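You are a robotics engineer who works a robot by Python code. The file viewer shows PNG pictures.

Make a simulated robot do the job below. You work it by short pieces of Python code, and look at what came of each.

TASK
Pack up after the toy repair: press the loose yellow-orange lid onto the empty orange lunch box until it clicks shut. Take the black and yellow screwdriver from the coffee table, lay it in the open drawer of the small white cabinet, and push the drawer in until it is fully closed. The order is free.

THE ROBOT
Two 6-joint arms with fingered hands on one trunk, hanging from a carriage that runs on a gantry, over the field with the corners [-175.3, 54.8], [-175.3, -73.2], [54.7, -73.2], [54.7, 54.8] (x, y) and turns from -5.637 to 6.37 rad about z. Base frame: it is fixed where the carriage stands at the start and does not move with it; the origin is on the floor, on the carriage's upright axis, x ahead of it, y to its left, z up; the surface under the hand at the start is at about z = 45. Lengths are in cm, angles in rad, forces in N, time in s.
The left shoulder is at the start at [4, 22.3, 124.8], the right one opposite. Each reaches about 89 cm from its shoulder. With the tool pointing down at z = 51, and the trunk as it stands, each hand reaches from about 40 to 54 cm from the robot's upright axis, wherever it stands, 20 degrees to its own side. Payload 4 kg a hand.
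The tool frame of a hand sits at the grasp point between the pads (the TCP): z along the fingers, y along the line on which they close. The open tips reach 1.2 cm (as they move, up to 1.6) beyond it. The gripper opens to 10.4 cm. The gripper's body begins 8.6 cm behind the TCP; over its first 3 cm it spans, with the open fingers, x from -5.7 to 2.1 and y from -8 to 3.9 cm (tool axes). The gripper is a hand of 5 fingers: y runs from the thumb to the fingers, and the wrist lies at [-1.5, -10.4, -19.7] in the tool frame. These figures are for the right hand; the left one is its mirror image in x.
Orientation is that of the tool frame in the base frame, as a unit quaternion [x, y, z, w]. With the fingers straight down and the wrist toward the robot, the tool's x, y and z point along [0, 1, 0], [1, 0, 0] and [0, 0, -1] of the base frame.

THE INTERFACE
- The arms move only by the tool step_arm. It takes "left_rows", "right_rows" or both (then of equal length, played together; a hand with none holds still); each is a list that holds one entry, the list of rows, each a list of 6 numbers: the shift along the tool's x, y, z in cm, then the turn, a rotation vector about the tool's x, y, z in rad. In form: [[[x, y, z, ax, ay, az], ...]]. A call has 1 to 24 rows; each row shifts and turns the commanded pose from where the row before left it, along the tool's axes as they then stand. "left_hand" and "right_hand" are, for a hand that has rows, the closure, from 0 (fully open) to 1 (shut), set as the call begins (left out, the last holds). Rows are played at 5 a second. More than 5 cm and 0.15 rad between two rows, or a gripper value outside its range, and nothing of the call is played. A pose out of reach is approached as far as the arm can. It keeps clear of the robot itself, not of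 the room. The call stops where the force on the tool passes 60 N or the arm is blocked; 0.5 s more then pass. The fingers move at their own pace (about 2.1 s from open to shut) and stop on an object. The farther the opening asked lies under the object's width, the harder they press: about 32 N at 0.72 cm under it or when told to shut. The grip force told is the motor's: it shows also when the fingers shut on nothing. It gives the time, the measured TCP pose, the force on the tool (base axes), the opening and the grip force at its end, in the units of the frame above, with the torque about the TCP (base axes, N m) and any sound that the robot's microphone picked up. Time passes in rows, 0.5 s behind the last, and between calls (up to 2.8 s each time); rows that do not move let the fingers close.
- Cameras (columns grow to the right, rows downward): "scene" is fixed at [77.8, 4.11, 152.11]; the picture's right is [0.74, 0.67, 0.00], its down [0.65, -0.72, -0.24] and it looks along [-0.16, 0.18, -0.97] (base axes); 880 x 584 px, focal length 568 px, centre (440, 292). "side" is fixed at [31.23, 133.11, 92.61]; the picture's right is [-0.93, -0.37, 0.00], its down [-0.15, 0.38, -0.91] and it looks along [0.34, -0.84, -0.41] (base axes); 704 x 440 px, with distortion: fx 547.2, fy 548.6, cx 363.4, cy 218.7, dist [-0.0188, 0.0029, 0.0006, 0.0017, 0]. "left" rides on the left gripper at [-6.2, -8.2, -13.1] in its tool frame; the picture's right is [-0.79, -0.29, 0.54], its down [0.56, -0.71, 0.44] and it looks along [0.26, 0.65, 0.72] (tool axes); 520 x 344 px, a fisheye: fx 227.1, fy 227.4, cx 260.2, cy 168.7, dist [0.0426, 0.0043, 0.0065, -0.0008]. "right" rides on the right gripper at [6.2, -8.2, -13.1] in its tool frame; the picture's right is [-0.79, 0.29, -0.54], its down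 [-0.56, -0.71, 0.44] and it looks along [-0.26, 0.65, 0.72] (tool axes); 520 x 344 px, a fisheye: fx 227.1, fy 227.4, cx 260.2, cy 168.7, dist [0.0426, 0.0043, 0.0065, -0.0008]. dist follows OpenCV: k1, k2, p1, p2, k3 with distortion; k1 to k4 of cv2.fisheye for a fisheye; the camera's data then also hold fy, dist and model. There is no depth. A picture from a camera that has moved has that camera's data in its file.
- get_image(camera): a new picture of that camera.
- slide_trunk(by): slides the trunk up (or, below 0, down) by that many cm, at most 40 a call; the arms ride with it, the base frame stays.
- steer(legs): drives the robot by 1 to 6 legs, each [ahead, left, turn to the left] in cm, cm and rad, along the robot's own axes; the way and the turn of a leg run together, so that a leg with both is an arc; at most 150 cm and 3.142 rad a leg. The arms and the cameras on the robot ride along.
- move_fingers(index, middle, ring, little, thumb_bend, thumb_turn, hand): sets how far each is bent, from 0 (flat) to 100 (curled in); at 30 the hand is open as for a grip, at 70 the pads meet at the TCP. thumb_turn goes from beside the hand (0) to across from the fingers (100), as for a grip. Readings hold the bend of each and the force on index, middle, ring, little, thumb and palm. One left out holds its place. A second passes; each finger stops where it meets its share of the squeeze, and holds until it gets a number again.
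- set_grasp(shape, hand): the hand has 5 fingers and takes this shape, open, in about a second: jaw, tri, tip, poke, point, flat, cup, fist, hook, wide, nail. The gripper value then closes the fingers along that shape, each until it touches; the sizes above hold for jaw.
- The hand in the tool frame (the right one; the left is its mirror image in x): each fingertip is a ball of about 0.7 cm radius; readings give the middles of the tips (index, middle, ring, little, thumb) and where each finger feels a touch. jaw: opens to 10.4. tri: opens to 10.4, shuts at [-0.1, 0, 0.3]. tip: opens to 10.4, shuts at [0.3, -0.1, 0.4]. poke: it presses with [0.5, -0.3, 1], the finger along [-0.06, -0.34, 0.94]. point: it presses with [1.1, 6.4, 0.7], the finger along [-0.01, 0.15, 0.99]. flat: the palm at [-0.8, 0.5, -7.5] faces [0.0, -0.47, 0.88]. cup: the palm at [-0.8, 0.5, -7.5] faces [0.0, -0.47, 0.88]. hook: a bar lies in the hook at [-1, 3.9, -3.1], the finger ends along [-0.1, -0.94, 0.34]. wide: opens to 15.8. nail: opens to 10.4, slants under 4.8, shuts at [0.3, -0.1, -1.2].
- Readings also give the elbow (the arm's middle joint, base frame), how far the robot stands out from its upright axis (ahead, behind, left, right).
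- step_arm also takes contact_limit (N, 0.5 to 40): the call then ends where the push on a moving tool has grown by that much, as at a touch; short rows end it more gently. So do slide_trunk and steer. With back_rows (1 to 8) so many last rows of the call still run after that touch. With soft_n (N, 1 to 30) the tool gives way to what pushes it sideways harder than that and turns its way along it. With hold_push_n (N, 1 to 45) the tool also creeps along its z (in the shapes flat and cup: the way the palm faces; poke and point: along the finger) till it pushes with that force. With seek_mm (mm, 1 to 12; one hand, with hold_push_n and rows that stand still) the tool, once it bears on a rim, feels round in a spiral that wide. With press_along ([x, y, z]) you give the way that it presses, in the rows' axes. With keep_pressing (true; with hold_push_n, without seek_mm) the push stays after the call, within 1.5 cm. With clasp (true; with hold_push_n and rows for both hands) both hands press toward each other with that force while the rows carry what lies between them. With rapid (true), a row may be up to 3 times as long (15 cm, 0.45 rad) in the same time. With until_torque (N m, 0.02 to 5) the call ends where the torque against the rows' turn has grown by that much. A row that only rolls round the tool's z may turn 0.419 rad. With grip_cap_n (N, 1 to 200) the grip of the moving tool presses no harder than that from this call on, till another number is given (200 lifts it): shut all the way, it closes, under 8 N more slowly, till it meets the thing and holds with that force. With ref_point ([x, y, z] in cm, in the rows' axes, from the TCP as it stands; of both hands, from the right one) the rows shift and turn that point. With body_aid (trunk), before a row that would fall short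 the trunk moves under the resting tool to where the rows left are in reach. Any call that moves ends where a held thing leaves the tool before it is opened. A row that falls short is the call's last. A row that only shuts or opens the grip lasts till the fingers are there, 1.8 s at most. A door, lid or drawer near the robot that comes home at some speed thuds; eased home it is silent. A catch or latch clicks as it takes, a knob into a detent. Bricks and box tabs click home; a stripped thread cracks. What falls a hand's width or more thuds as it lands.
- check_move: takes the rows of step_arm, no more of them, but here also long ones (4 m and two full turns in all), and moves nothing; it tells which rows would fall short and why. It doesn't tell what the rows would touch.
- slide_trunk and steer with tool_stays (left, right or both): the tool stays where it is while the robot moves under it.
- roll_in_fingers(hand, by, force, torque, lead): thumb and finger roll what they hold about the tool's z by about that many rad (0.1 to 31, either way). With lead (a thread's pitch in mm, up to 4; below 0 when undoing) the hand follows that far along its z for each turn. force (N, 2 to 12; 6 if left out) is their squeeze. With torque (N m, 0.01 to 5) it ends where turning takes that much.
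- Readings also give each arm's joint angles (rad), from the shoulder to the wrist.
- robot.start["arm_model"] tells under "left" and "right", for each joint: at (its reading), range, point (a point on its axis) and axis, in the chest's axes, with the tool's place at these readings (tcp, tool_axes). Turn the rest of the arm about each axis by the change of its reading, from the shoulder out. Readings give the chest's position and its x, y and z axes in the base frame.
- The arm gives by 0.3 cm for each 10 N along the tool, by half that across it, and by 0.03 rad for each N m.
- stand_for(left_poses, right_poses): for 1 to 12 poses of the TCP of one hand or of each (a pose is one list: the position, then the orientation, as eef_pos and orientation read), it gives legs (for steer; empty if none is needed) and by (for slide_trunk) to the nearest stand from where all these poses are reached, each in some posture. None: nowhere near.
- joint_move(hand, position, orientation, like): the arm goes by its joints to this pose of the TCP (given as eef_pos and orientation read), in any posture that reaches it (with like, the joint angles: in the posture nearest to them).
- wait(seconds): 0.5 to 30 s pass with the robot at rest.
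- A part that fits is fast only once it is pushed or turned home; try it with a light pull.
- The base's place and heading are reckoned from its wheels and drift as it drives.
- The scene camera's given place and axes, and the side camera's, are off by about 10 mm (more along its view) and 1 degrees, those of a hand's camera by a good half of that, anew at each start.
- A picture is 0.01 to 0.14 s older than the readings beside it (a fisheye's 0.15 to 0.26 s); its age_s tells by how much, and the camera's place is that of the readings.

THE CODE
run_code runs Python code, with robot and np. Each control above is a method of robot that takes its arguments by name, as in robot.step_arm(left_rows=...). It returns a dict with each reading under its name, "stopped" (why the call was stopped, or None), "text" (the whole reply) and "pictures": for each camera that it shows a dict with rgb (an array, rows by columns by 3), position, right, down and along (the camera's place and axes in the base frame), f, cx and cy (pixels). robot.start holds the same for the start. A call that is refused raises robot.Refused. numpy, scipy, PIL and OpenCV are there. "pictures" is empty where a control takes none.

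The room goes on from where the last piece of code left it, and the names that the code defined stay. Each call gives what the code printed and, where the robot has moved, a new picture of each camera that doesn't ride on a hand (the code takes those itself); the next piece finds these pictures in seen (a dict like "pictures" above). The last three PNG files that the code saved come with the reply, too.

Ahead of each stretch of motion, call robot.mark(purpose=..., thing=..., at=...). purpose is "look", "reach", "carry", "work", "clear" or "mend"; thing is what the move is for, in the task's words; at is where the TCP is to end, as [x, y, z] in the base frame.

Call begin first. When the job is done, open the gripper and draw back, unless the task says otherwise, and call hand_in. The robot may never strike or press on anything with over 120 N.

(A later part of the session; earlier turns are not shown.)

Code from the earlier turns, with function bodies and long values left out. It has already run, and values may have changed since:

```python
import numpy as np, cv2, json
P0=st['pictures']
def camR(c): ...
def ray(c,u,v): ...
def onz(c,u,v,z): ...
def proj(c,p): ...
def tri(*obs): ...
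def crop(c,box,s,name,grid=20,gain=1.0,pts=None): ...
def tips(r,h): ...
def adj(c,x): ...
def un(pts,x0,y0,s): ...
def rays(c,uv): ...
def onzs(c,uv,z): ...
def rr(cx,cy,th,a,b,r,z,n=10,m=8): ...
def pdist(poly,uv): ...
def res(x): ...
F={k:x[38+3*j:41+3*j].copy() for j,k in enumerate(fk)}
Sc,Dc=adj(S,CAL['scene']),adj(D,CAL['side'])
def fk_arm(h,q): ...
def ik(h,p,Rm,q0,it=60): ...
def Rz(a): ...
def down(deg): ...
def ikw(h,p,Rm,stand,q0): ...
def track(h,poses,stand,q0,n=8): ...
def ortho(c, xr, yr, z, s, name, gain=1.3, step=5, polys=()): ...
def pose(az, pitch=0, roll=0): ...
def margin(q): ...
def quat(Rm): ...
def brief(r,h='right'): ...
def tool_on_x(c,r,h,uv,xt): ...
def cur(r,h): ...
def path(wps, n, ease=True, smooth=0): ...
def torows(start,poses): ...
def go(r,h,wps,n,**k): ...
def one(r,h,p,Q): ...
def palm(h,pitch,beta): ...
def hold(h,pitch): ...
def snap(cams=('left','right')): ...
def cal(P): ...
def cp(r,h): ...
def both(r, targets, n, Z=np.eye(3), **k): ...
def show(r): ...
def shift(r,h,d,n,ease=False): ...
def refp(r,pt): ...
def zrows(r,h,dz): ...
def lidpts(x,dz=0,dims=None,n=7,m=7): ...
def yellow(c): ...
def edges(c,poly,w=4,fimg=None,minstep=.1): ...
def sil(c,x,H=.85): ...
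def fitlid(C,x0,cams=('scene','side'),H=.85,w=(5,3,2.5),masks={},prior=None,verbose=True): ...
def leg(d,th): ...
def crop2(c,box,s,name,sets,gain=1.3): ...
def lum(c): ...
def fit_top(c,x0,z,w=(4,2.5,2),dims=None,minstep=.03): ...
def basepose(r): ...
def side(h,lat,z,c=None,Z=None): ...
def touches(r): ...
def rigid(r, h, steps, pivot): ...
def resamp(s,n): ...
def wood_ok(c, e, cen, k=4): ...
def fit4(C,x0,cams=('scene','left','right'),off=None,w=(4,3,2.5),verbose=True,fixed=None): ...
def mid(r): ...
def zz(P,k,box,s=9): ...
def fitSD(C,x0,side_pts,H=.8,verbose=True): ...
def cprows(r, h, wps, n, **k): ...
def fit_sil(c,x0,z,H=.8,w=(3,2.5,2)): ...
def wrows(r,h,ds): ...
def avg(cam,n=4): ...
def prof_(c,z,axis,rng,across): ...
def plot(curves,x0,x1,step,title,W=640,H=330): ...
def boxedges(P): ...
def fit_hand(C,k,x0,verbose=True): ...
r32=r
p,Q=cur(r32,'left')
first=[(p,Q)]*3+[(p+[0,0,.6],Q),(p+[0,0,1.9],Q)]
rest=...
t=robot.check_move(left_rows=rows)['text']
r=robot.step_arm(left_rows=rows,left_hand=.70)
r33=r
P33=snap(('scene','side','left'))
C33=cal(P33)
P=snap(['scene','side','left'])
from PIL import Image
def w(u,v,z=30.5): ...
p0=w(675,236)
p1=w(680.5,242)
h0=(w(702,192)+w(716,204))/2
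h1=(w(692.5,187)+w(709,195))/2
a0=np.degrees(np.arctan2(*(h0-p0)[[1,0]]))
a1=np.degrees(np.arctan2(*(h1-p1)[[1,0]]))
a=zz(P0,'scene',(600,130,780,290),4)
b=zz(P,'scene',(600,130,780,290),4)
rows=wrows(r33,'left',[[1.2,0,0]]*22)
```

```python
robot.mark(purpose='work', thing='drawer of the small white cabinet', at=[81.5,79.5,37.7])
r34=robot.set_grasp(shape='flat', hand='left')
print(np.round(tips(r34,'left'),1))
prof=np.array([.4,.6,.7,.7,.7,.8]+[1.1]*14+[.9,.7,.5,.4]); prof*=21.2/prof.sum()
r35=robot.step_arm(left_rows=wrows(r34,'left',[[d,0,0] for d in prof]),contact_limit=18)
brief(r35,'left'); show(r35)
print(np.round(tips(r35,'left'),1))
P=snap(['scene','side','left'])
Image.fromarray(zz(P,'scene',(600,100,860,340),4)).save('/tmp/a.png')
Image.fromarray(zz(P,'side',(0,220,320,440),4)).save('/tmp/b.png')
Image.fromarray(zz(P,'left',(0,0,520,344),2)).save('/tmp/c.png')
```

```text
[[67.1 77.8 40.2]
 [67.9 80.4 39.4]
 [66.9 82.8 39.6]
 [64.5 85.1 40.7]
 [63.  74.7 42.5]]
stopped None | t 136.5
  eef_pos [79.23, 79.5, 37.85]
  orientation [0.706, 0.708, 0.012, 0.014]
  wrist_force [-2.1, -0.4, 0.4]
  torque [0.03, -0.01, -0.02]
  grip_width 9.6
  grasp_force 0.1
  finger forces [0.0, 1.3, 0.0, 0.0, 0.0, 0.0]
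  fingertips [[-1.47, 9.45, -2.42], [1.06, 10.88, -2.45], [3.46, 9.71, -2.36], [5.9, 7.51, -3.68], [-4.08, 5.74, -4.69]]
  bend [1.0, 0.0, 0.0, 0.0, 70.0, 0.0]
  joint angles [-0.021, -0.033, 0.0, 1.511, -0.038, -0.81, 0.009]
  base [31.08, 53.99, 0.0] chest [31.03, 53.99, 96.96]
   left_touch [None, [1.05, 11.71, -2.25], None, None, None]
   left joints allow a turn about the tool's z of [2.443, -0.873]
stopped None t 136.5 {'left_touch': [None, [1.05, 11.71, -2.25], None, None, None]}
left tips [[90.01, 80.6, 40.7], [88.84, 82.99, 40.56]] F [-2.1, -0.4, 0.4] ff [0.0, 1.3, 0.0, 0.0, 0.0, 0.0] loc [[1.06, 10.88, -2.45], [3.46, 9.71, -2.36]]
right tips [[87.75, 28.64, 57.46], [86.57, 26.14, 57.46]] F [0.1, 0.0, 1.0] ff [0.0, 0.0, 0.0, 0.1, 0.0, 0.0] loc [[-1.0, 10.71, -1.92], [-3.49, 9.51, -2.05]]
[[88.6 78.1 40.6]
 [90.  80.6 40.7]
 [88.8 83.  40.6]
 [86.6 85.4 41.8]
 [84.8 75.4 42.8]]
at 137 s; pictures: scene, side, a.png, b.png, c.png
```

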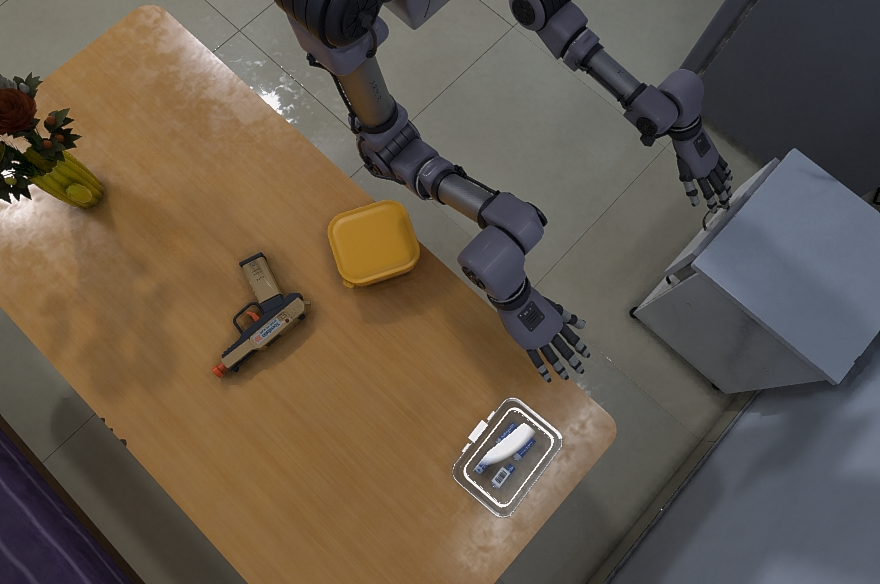

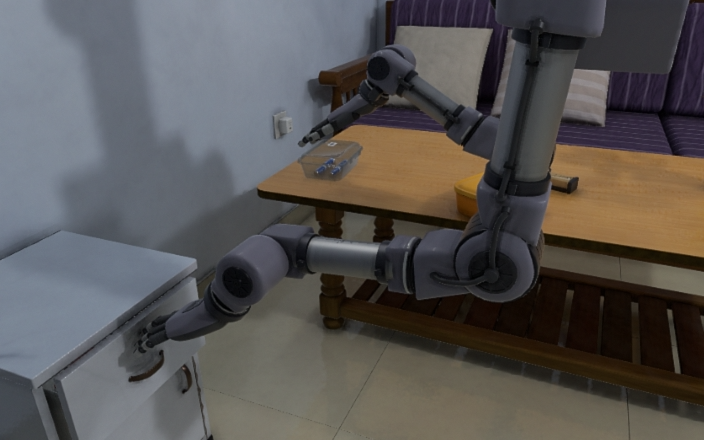

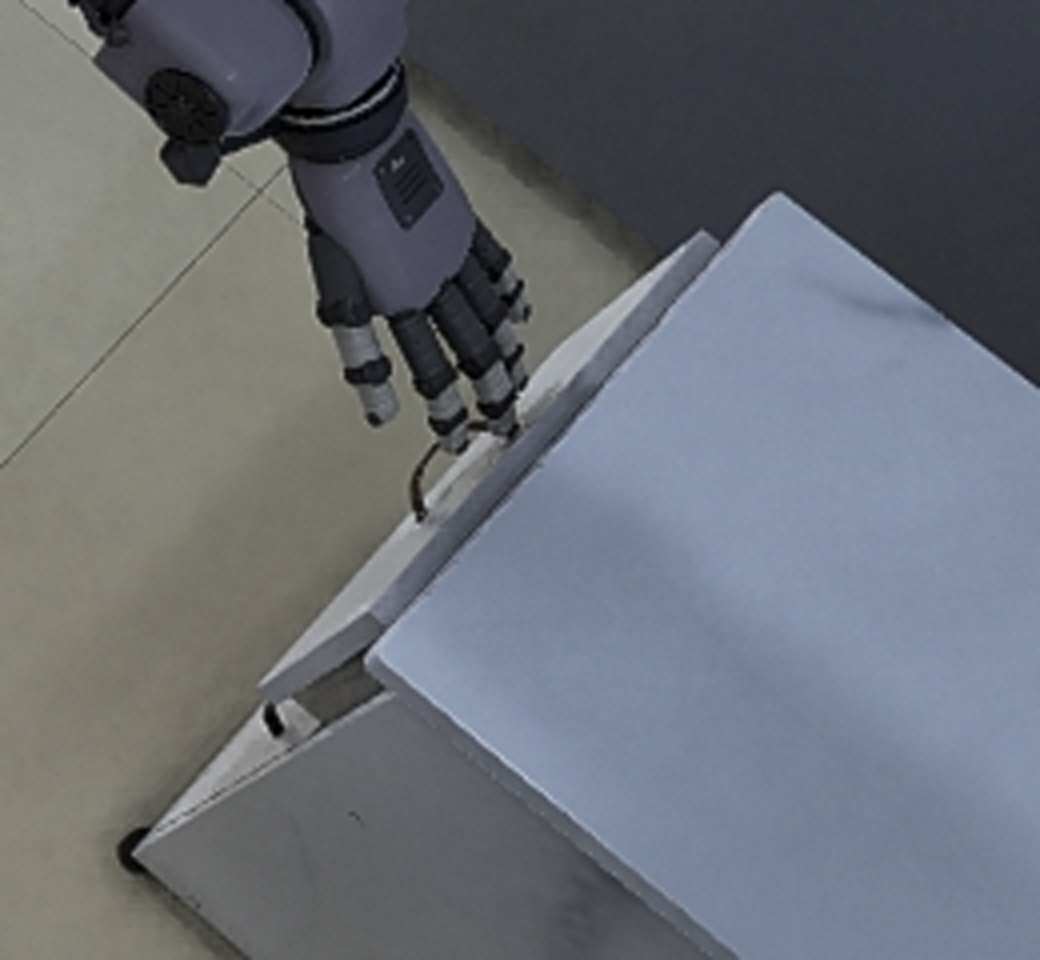

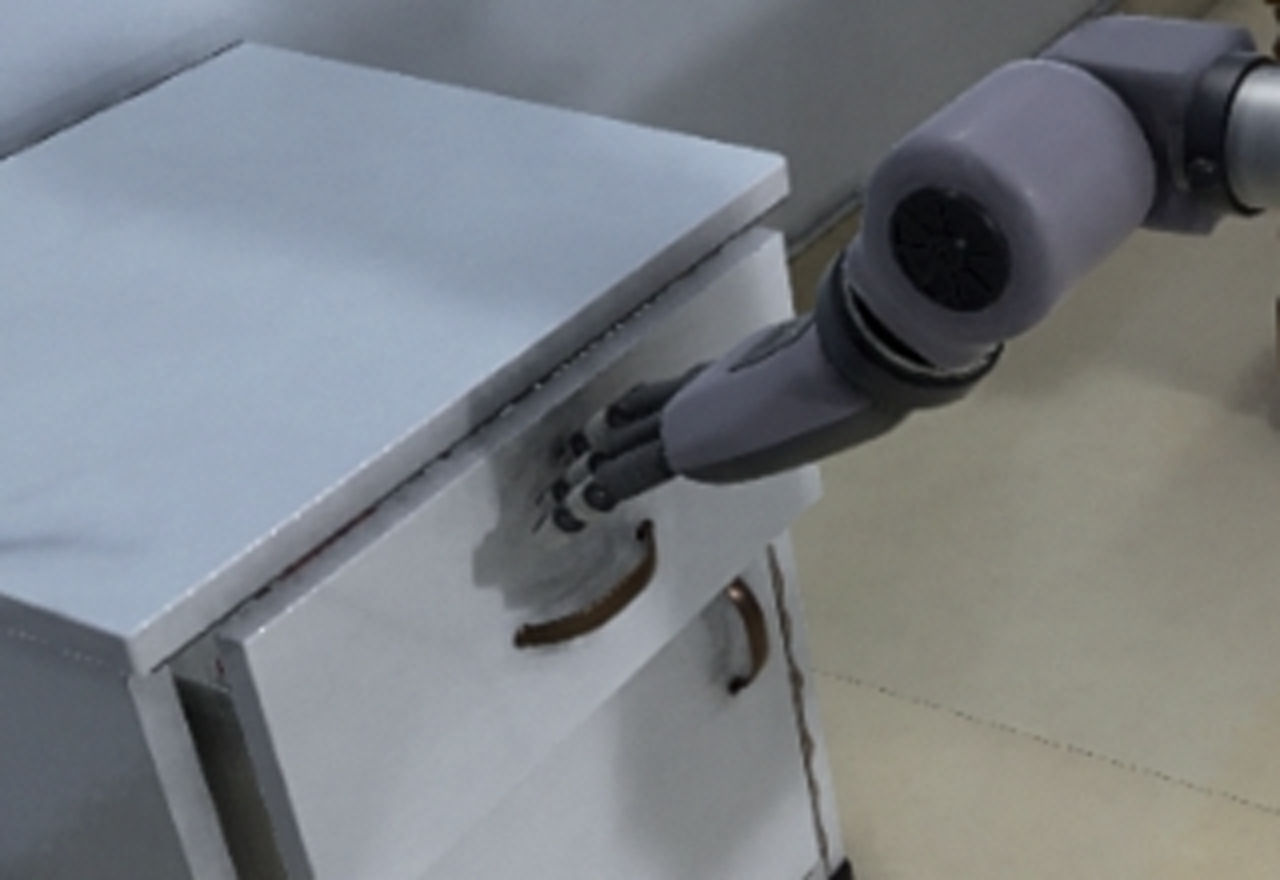

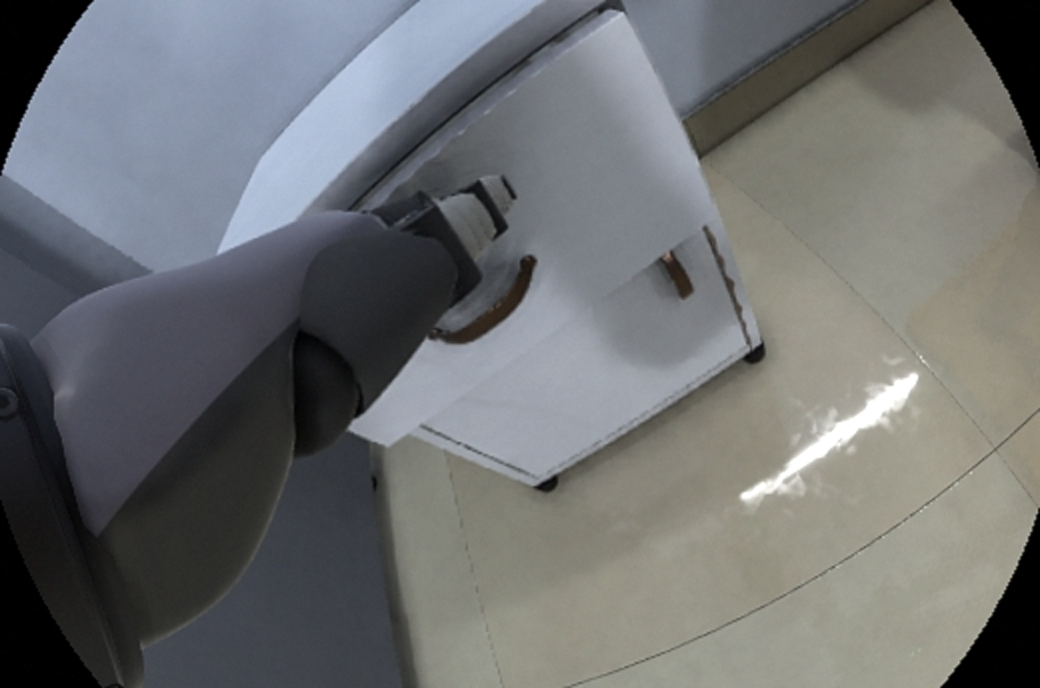

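```python
ds=[[.3,0,-.2]]*5+[[.25,0,0]]*4+[[.18,0,0]]*15
r36=robot.step_arm(left_rows=wrows(r35,'left',ds),contact_limit=10)
brief(r36,'left'); show(r36)
print(r36['text'][:600])
P=snap(['scene','side','left'])
Image.fromarray(zz(P,'scene',(600,100,860,340),4)).save('/tmp/a.png')
Image.fromarray(zz(P,'side',(0,220,320,440),4)).save('/tmp/b.png')
Image.fromarray(zz(P,'left',(0,0,520,344),2)).save('/tmp/c.png')
```

```text
stopped stopped in row 24 (left hand): the force on the tool changed by as much as was asked; the commanded pose now lies on the row's line, as far along as the tool got | t 141.8
  eef_pos [83.51, 79.58, 36.69]
  orientation [0.707, 0.707, 0.018, 0.017]
  wrist_force [-6.5, 0.4, 1.5]
  torque [0.0, -0.18, 0.05]
  grip_width 9.6
  grasp_force 0.1
  finger forces [0.0, 5.9, 0.1, 0.0, 0.1, 0.0]
  fingertips [[-1.47, 9.45, -2.42], [0.99, 10.46, -1.79], [3.46, 9.71, -2.36], [5.9, 7.51, -3.68], [-4.08, 5.74, -4.69]]
  bend [1.0, 1.0, 0.0, 0.0, 70.0, 0.0]
  joint angles [0.113, -0.031, 0.0, 1.314, -0.045, -0.731, 0.019]
  base [31.08, 53.99, 0.0] chest [30.92, 53.97, 97.1]
   left_touch [None, [1.01, 11.18, -1.77], None, None, None]
   left joints allow a turn about the tool's z of [1.571, -1.92]
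   stopped in row 24 (left hand) the force on the tool changed by as much as was asked; the commanded pose now lies on the row's line, as far along as the tool got
stopped stopped in row 24 (left hand): the force on the tool changed by as much as was asked; the commanded pose now lies on the row's line, as far along as the tool got t 141.8 {'left_touch': [None, [1.01, 11.18, -1.77], None, None, None], 'stopped in row 24 (left hand)': "the force on the tool changed by as much as was asked; the commanded pose now lies on the row's line, as far along as the tool got"}
left tips [[93.87, 80.57, 39.0], [93.09, 83.04, 39.53]] F [-6.5, 0.4, 1.5] ff [0.0, 5.9, 0.1, 0.0, 0.1, 0.0] loc [[0.99, 10.46, -1.79], [3.46, 9.71, -2.36]]
right tips [[87.64, 28.57, 57.46], [86.46, 26.07, 57.46]] F [0.0, 0.0, 0.0] ff [0.0, 0.1, 0.0, 0.1, 0.0, 0.0] loc [[-1.0, 10.71, -1.92], [-3.49, 9.51, -2.05]]
clock: 141.8
left_eef_pos: [83.51, 79.58, 36.69]
left_orientation: [0.707, 0.707, 0.018, 0.017]
left_wrist_force: [-6.5, 0.4, 1.5]
left_torque: [0.0, -0.18, 0.05]
left_grip_width: 9.6
left_grasp_force: 0.1
left_shape: flat
left_bend: [1.0, 1.0, 0.0, 0.0, 70.0, 0.0]
left_finger forces: [0.0, 5.9, 0.1, 0.0, 0.1, 0.0]
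left_fingertips: [[-1.47, 9.45, -2.42], [0.99, 10.46, -1.79], [3.46, 9.71, -2.36], [5.9, 7.51, -3.68], [-4.08, 5.74, -4.69]]
left_touch: [-, [1.01, 11.18, -1.77], -, -, -]
left_joint angles: [0.113, -0.031, 0.0, 1.314, -0.045, -0.731, 0.019]
left_elbow: [41.86, 75.28, 63.41]
right_e
at 142 s; pictures: scene, side, a.png, b.png, c.png
```

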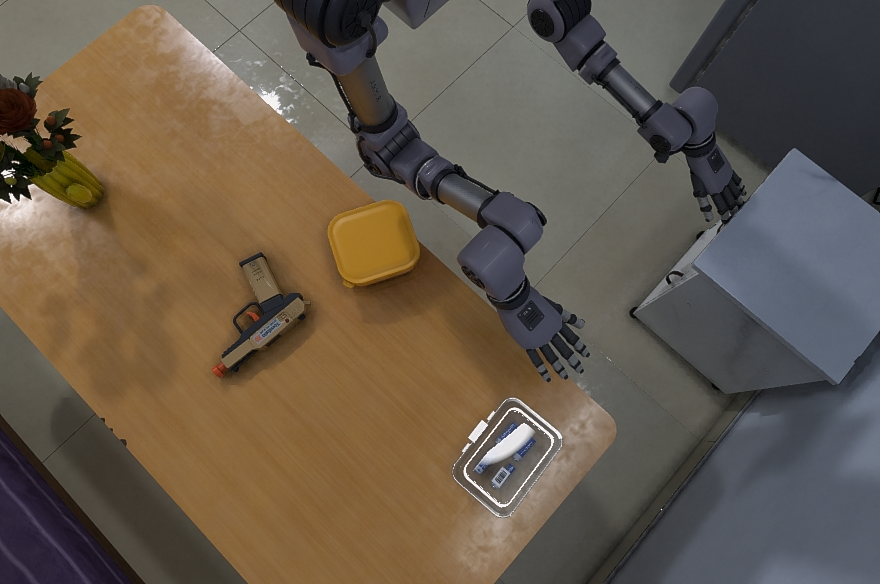

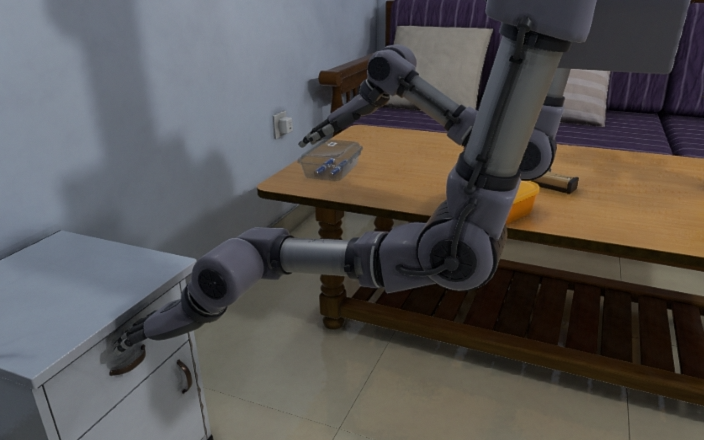

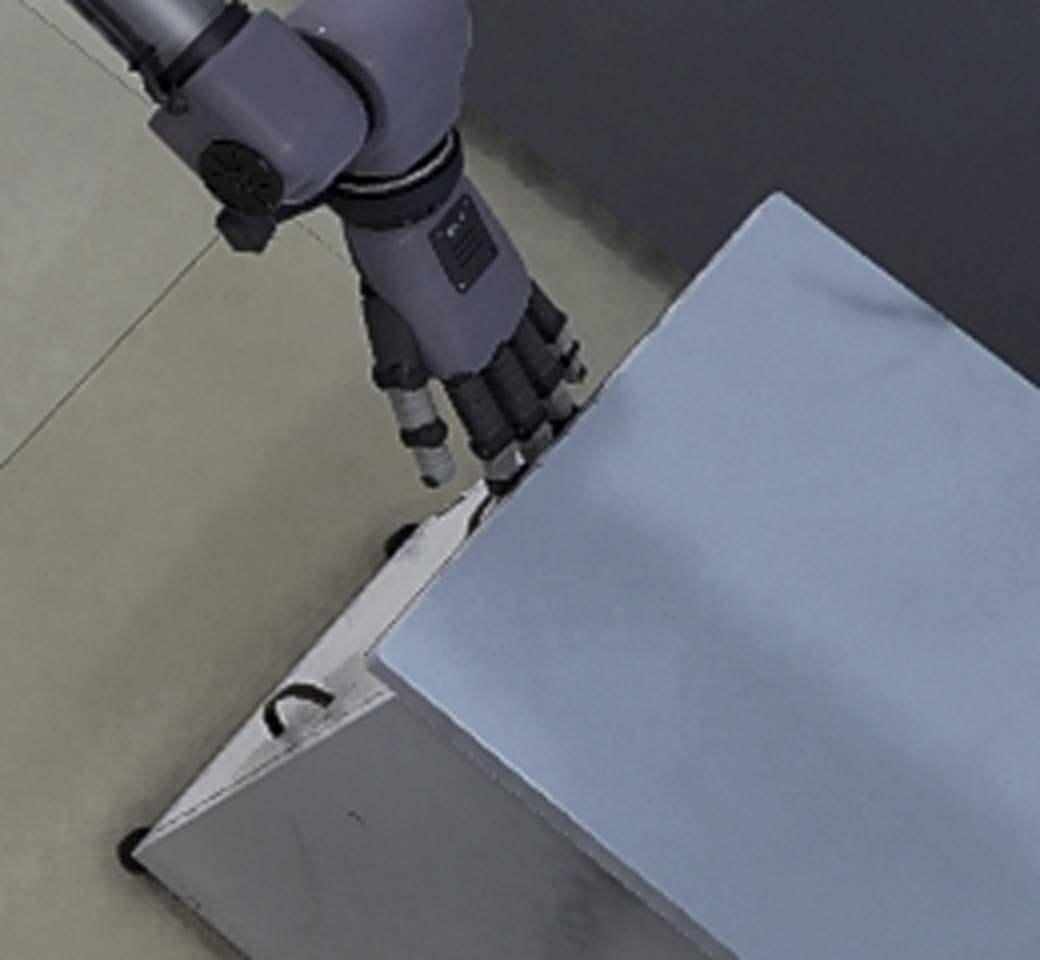

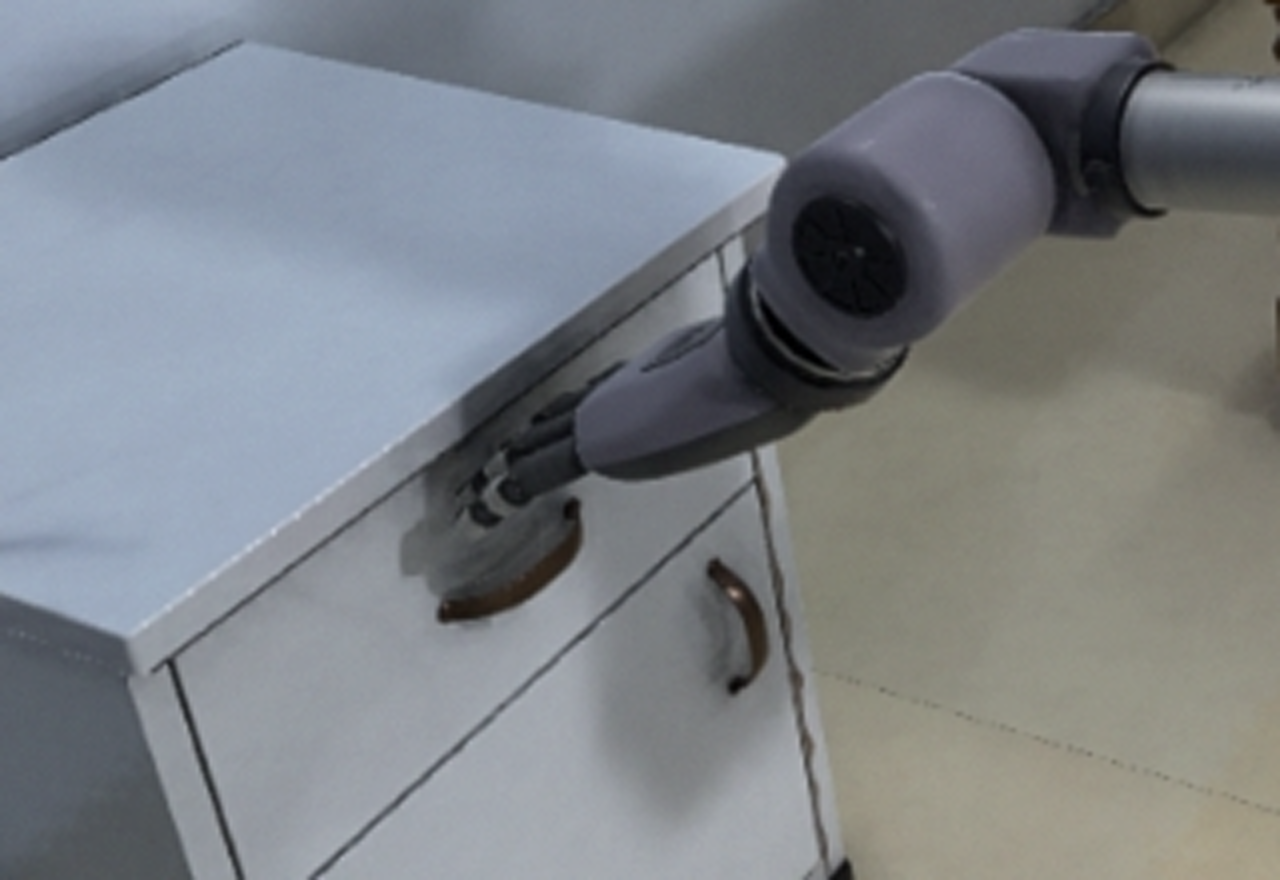

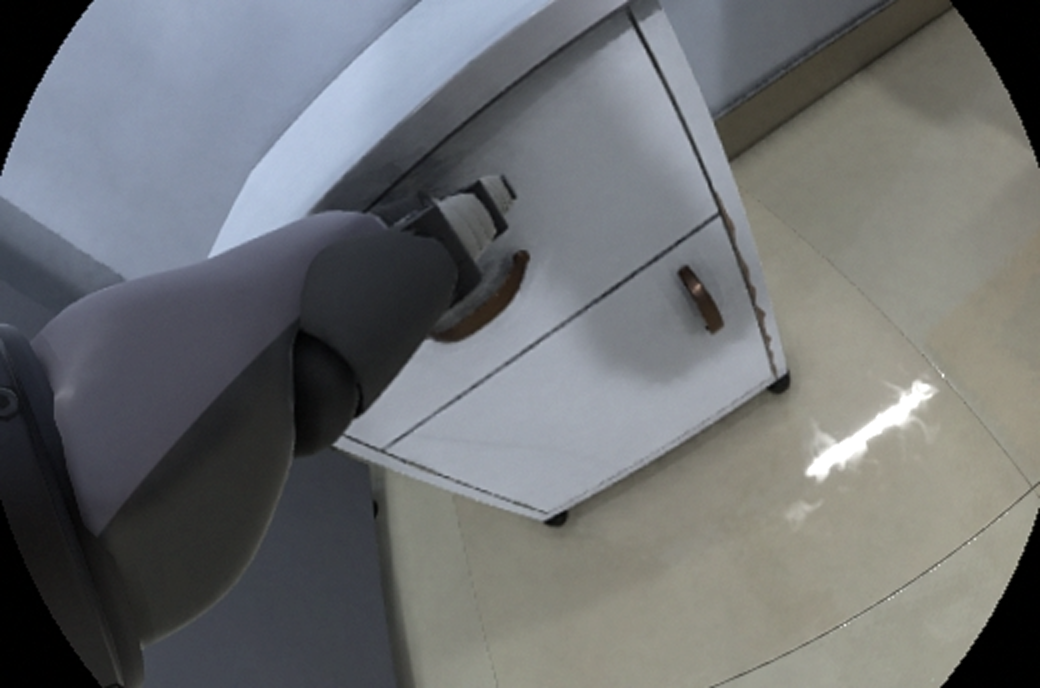

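```python
p,Q=cur(r36,'left')
tgt=p+np.array([-18,0,3.5])
robot.mark(purpose='clear', thing='drawer of the small white cabinet', at=[float(v) for v in tgt])
ds=[[-.6,0,0],[-1.4,0,0],[-2.3,0,.1],[-3,0,.5],[-3.2,0,.8],[-3,0,.8],[-2.3,0,.6],[-1.5,0,.5],[-.7,0,.2]]
r37=robot.step_arm(left_rows=wrows(r36,'left',ds))
brief(r37,'left'); show(r37)
P=snap(['scene','side','left','right'])
Image.fromarray(np.hstack([zz(P,'side',(0,220,320,440),3),cv2.resize(zz(P,'left',(60,0,420,260),3),(914,660))])).save('/tmp/a.png')
Image.fromarray(np.hstack([zz(P,'scene',(310,180,440,310),5),cv2.resize(zz(P,'side',(440,150,560,240),7),(867,650))])).save('/tmp/b.png')
Image.fromarray(np.hstack([P0['scene']['rgb'],P['scene']['rgb']]).astype(np.uint8)).save('/tmp/c.png')
```

```text
stopped None | t 144.1
  eef_pos [65.83, 79.59, 40.47]
  orientation [0.706, 0.708, 0.014, 0.012]
  wrist_force [0.1, 0.4, 0.5]
  torque [-0.02, -0.03, 0.0]
  grip_width 9.6
  grasp_force 0.0
  finger forces [0.1, 0.0, 0.1, 0.0, 0.0, 0.0]
  fingertips [[-1.47, 9.45, -2.42], [1.06, 10.57, -1.87], [3.46, 9.71, -2.36], [5.9, 7.51, -3.68], [-4.08, 5.74, -4.69]]
  bend [1.0, 0.0, 0.0, 0.0, 70.0, 0.0]
  joint angles [-0.414, -0.056, 0.0, 1.941, -0.04, -0.841, -0.021]
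  base [31.08, 53.99, 0.0] chest [30.98, 54.1, 97.11]
   left joints allow a turn about the tool's z of [2.094, -0.349]
stopped None t 144.1 {}
left tips [[76.32, 80.67, 42.73], [75.44, 83.07, 43.2]] F [0.1, 0.4, 0.5] ff [0.1, 0.0, 0.1, 0.0, 0.0, 0.0] loc [[1.06, 10.57, -1.87], [3.46, 9.71, -2.36]]
right tips [[87.81, 28.7, 57.51], [86.63, 26.2, 57.51]] F [-0.8, 0.4, -0.3] ff [0.0, 0.0, 0.0, 0.0, 0.1, 0.0] loc [[-1.0, 10.71, -1.92], [-3.49, 9.51, -2.05]]
at 144 s; pictures: scene, side, a.png, b.png, c.png
```

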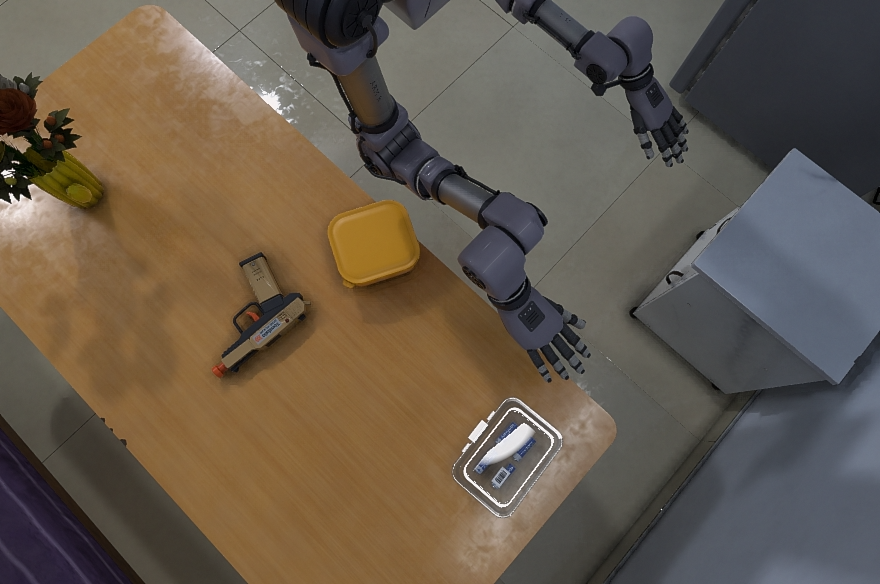

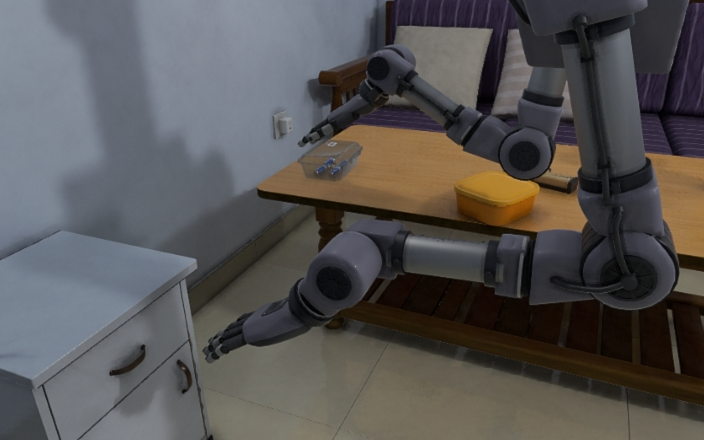

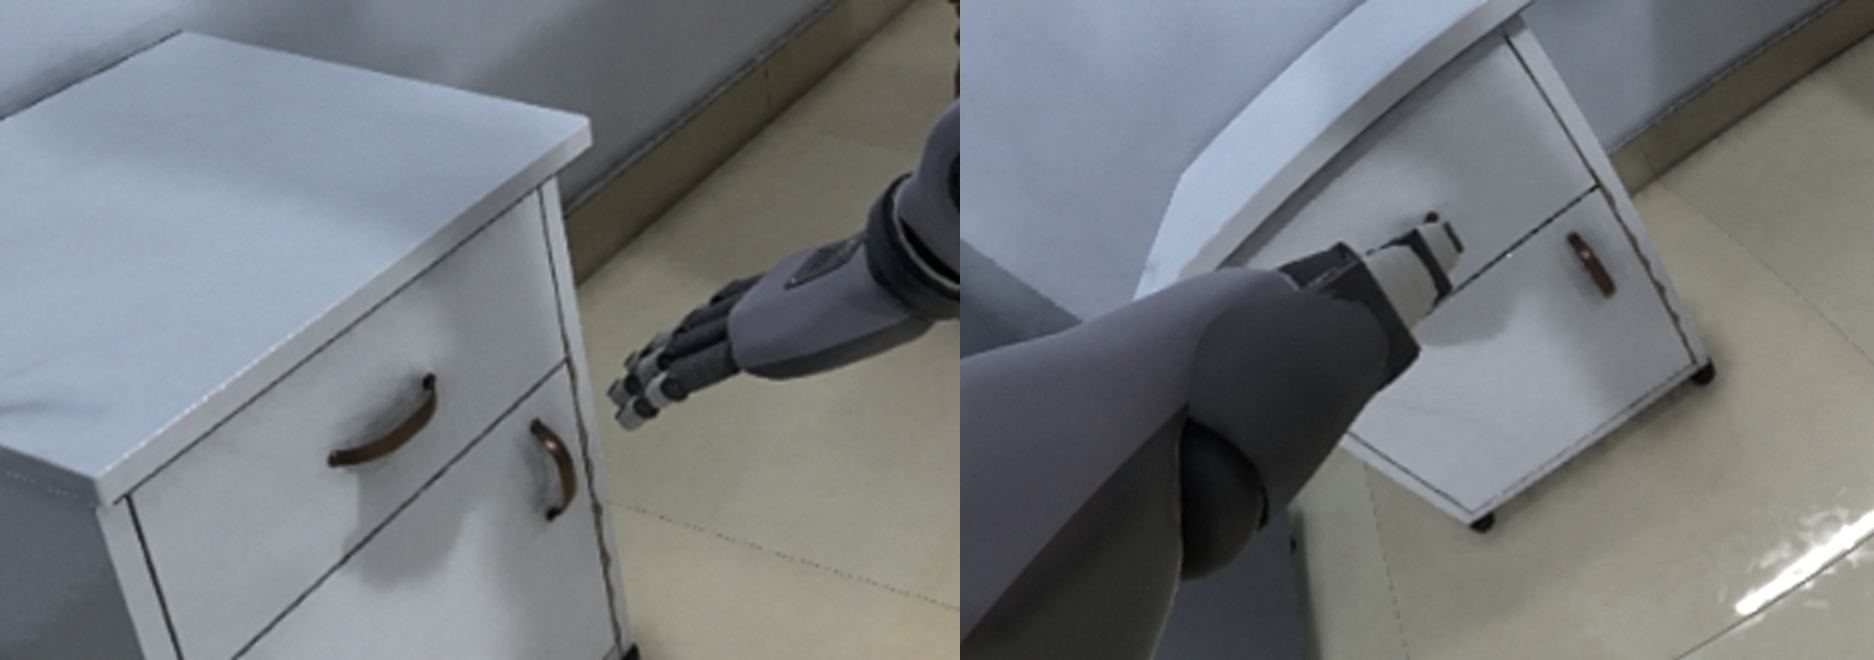

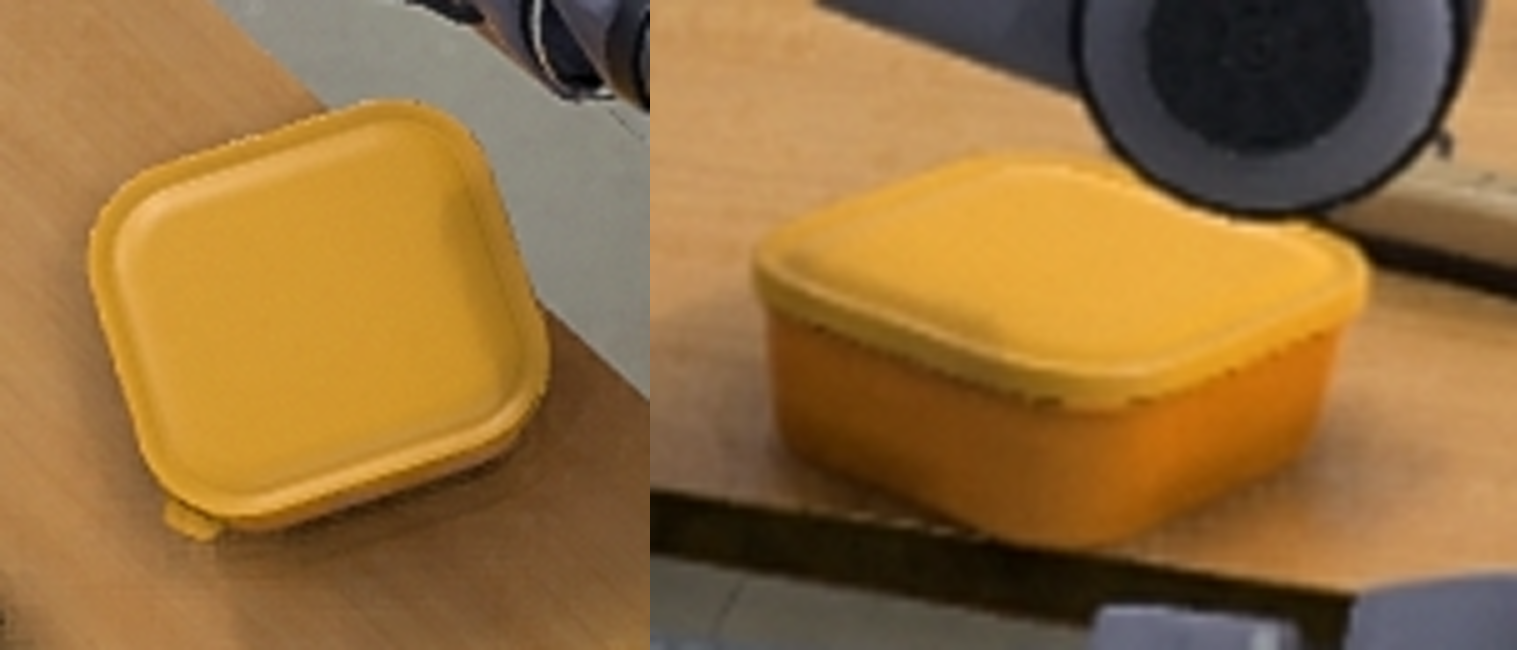

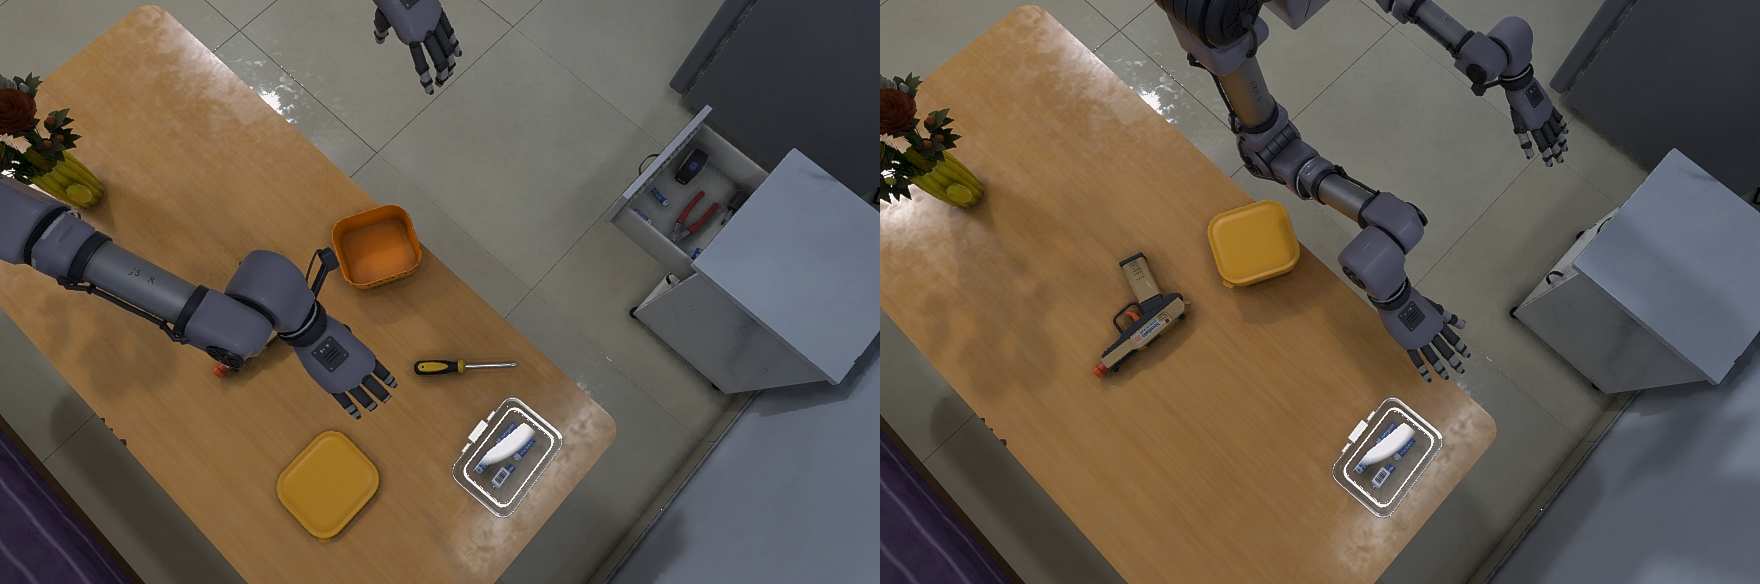

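Request:
hand_in()

```text
Handed in.
```

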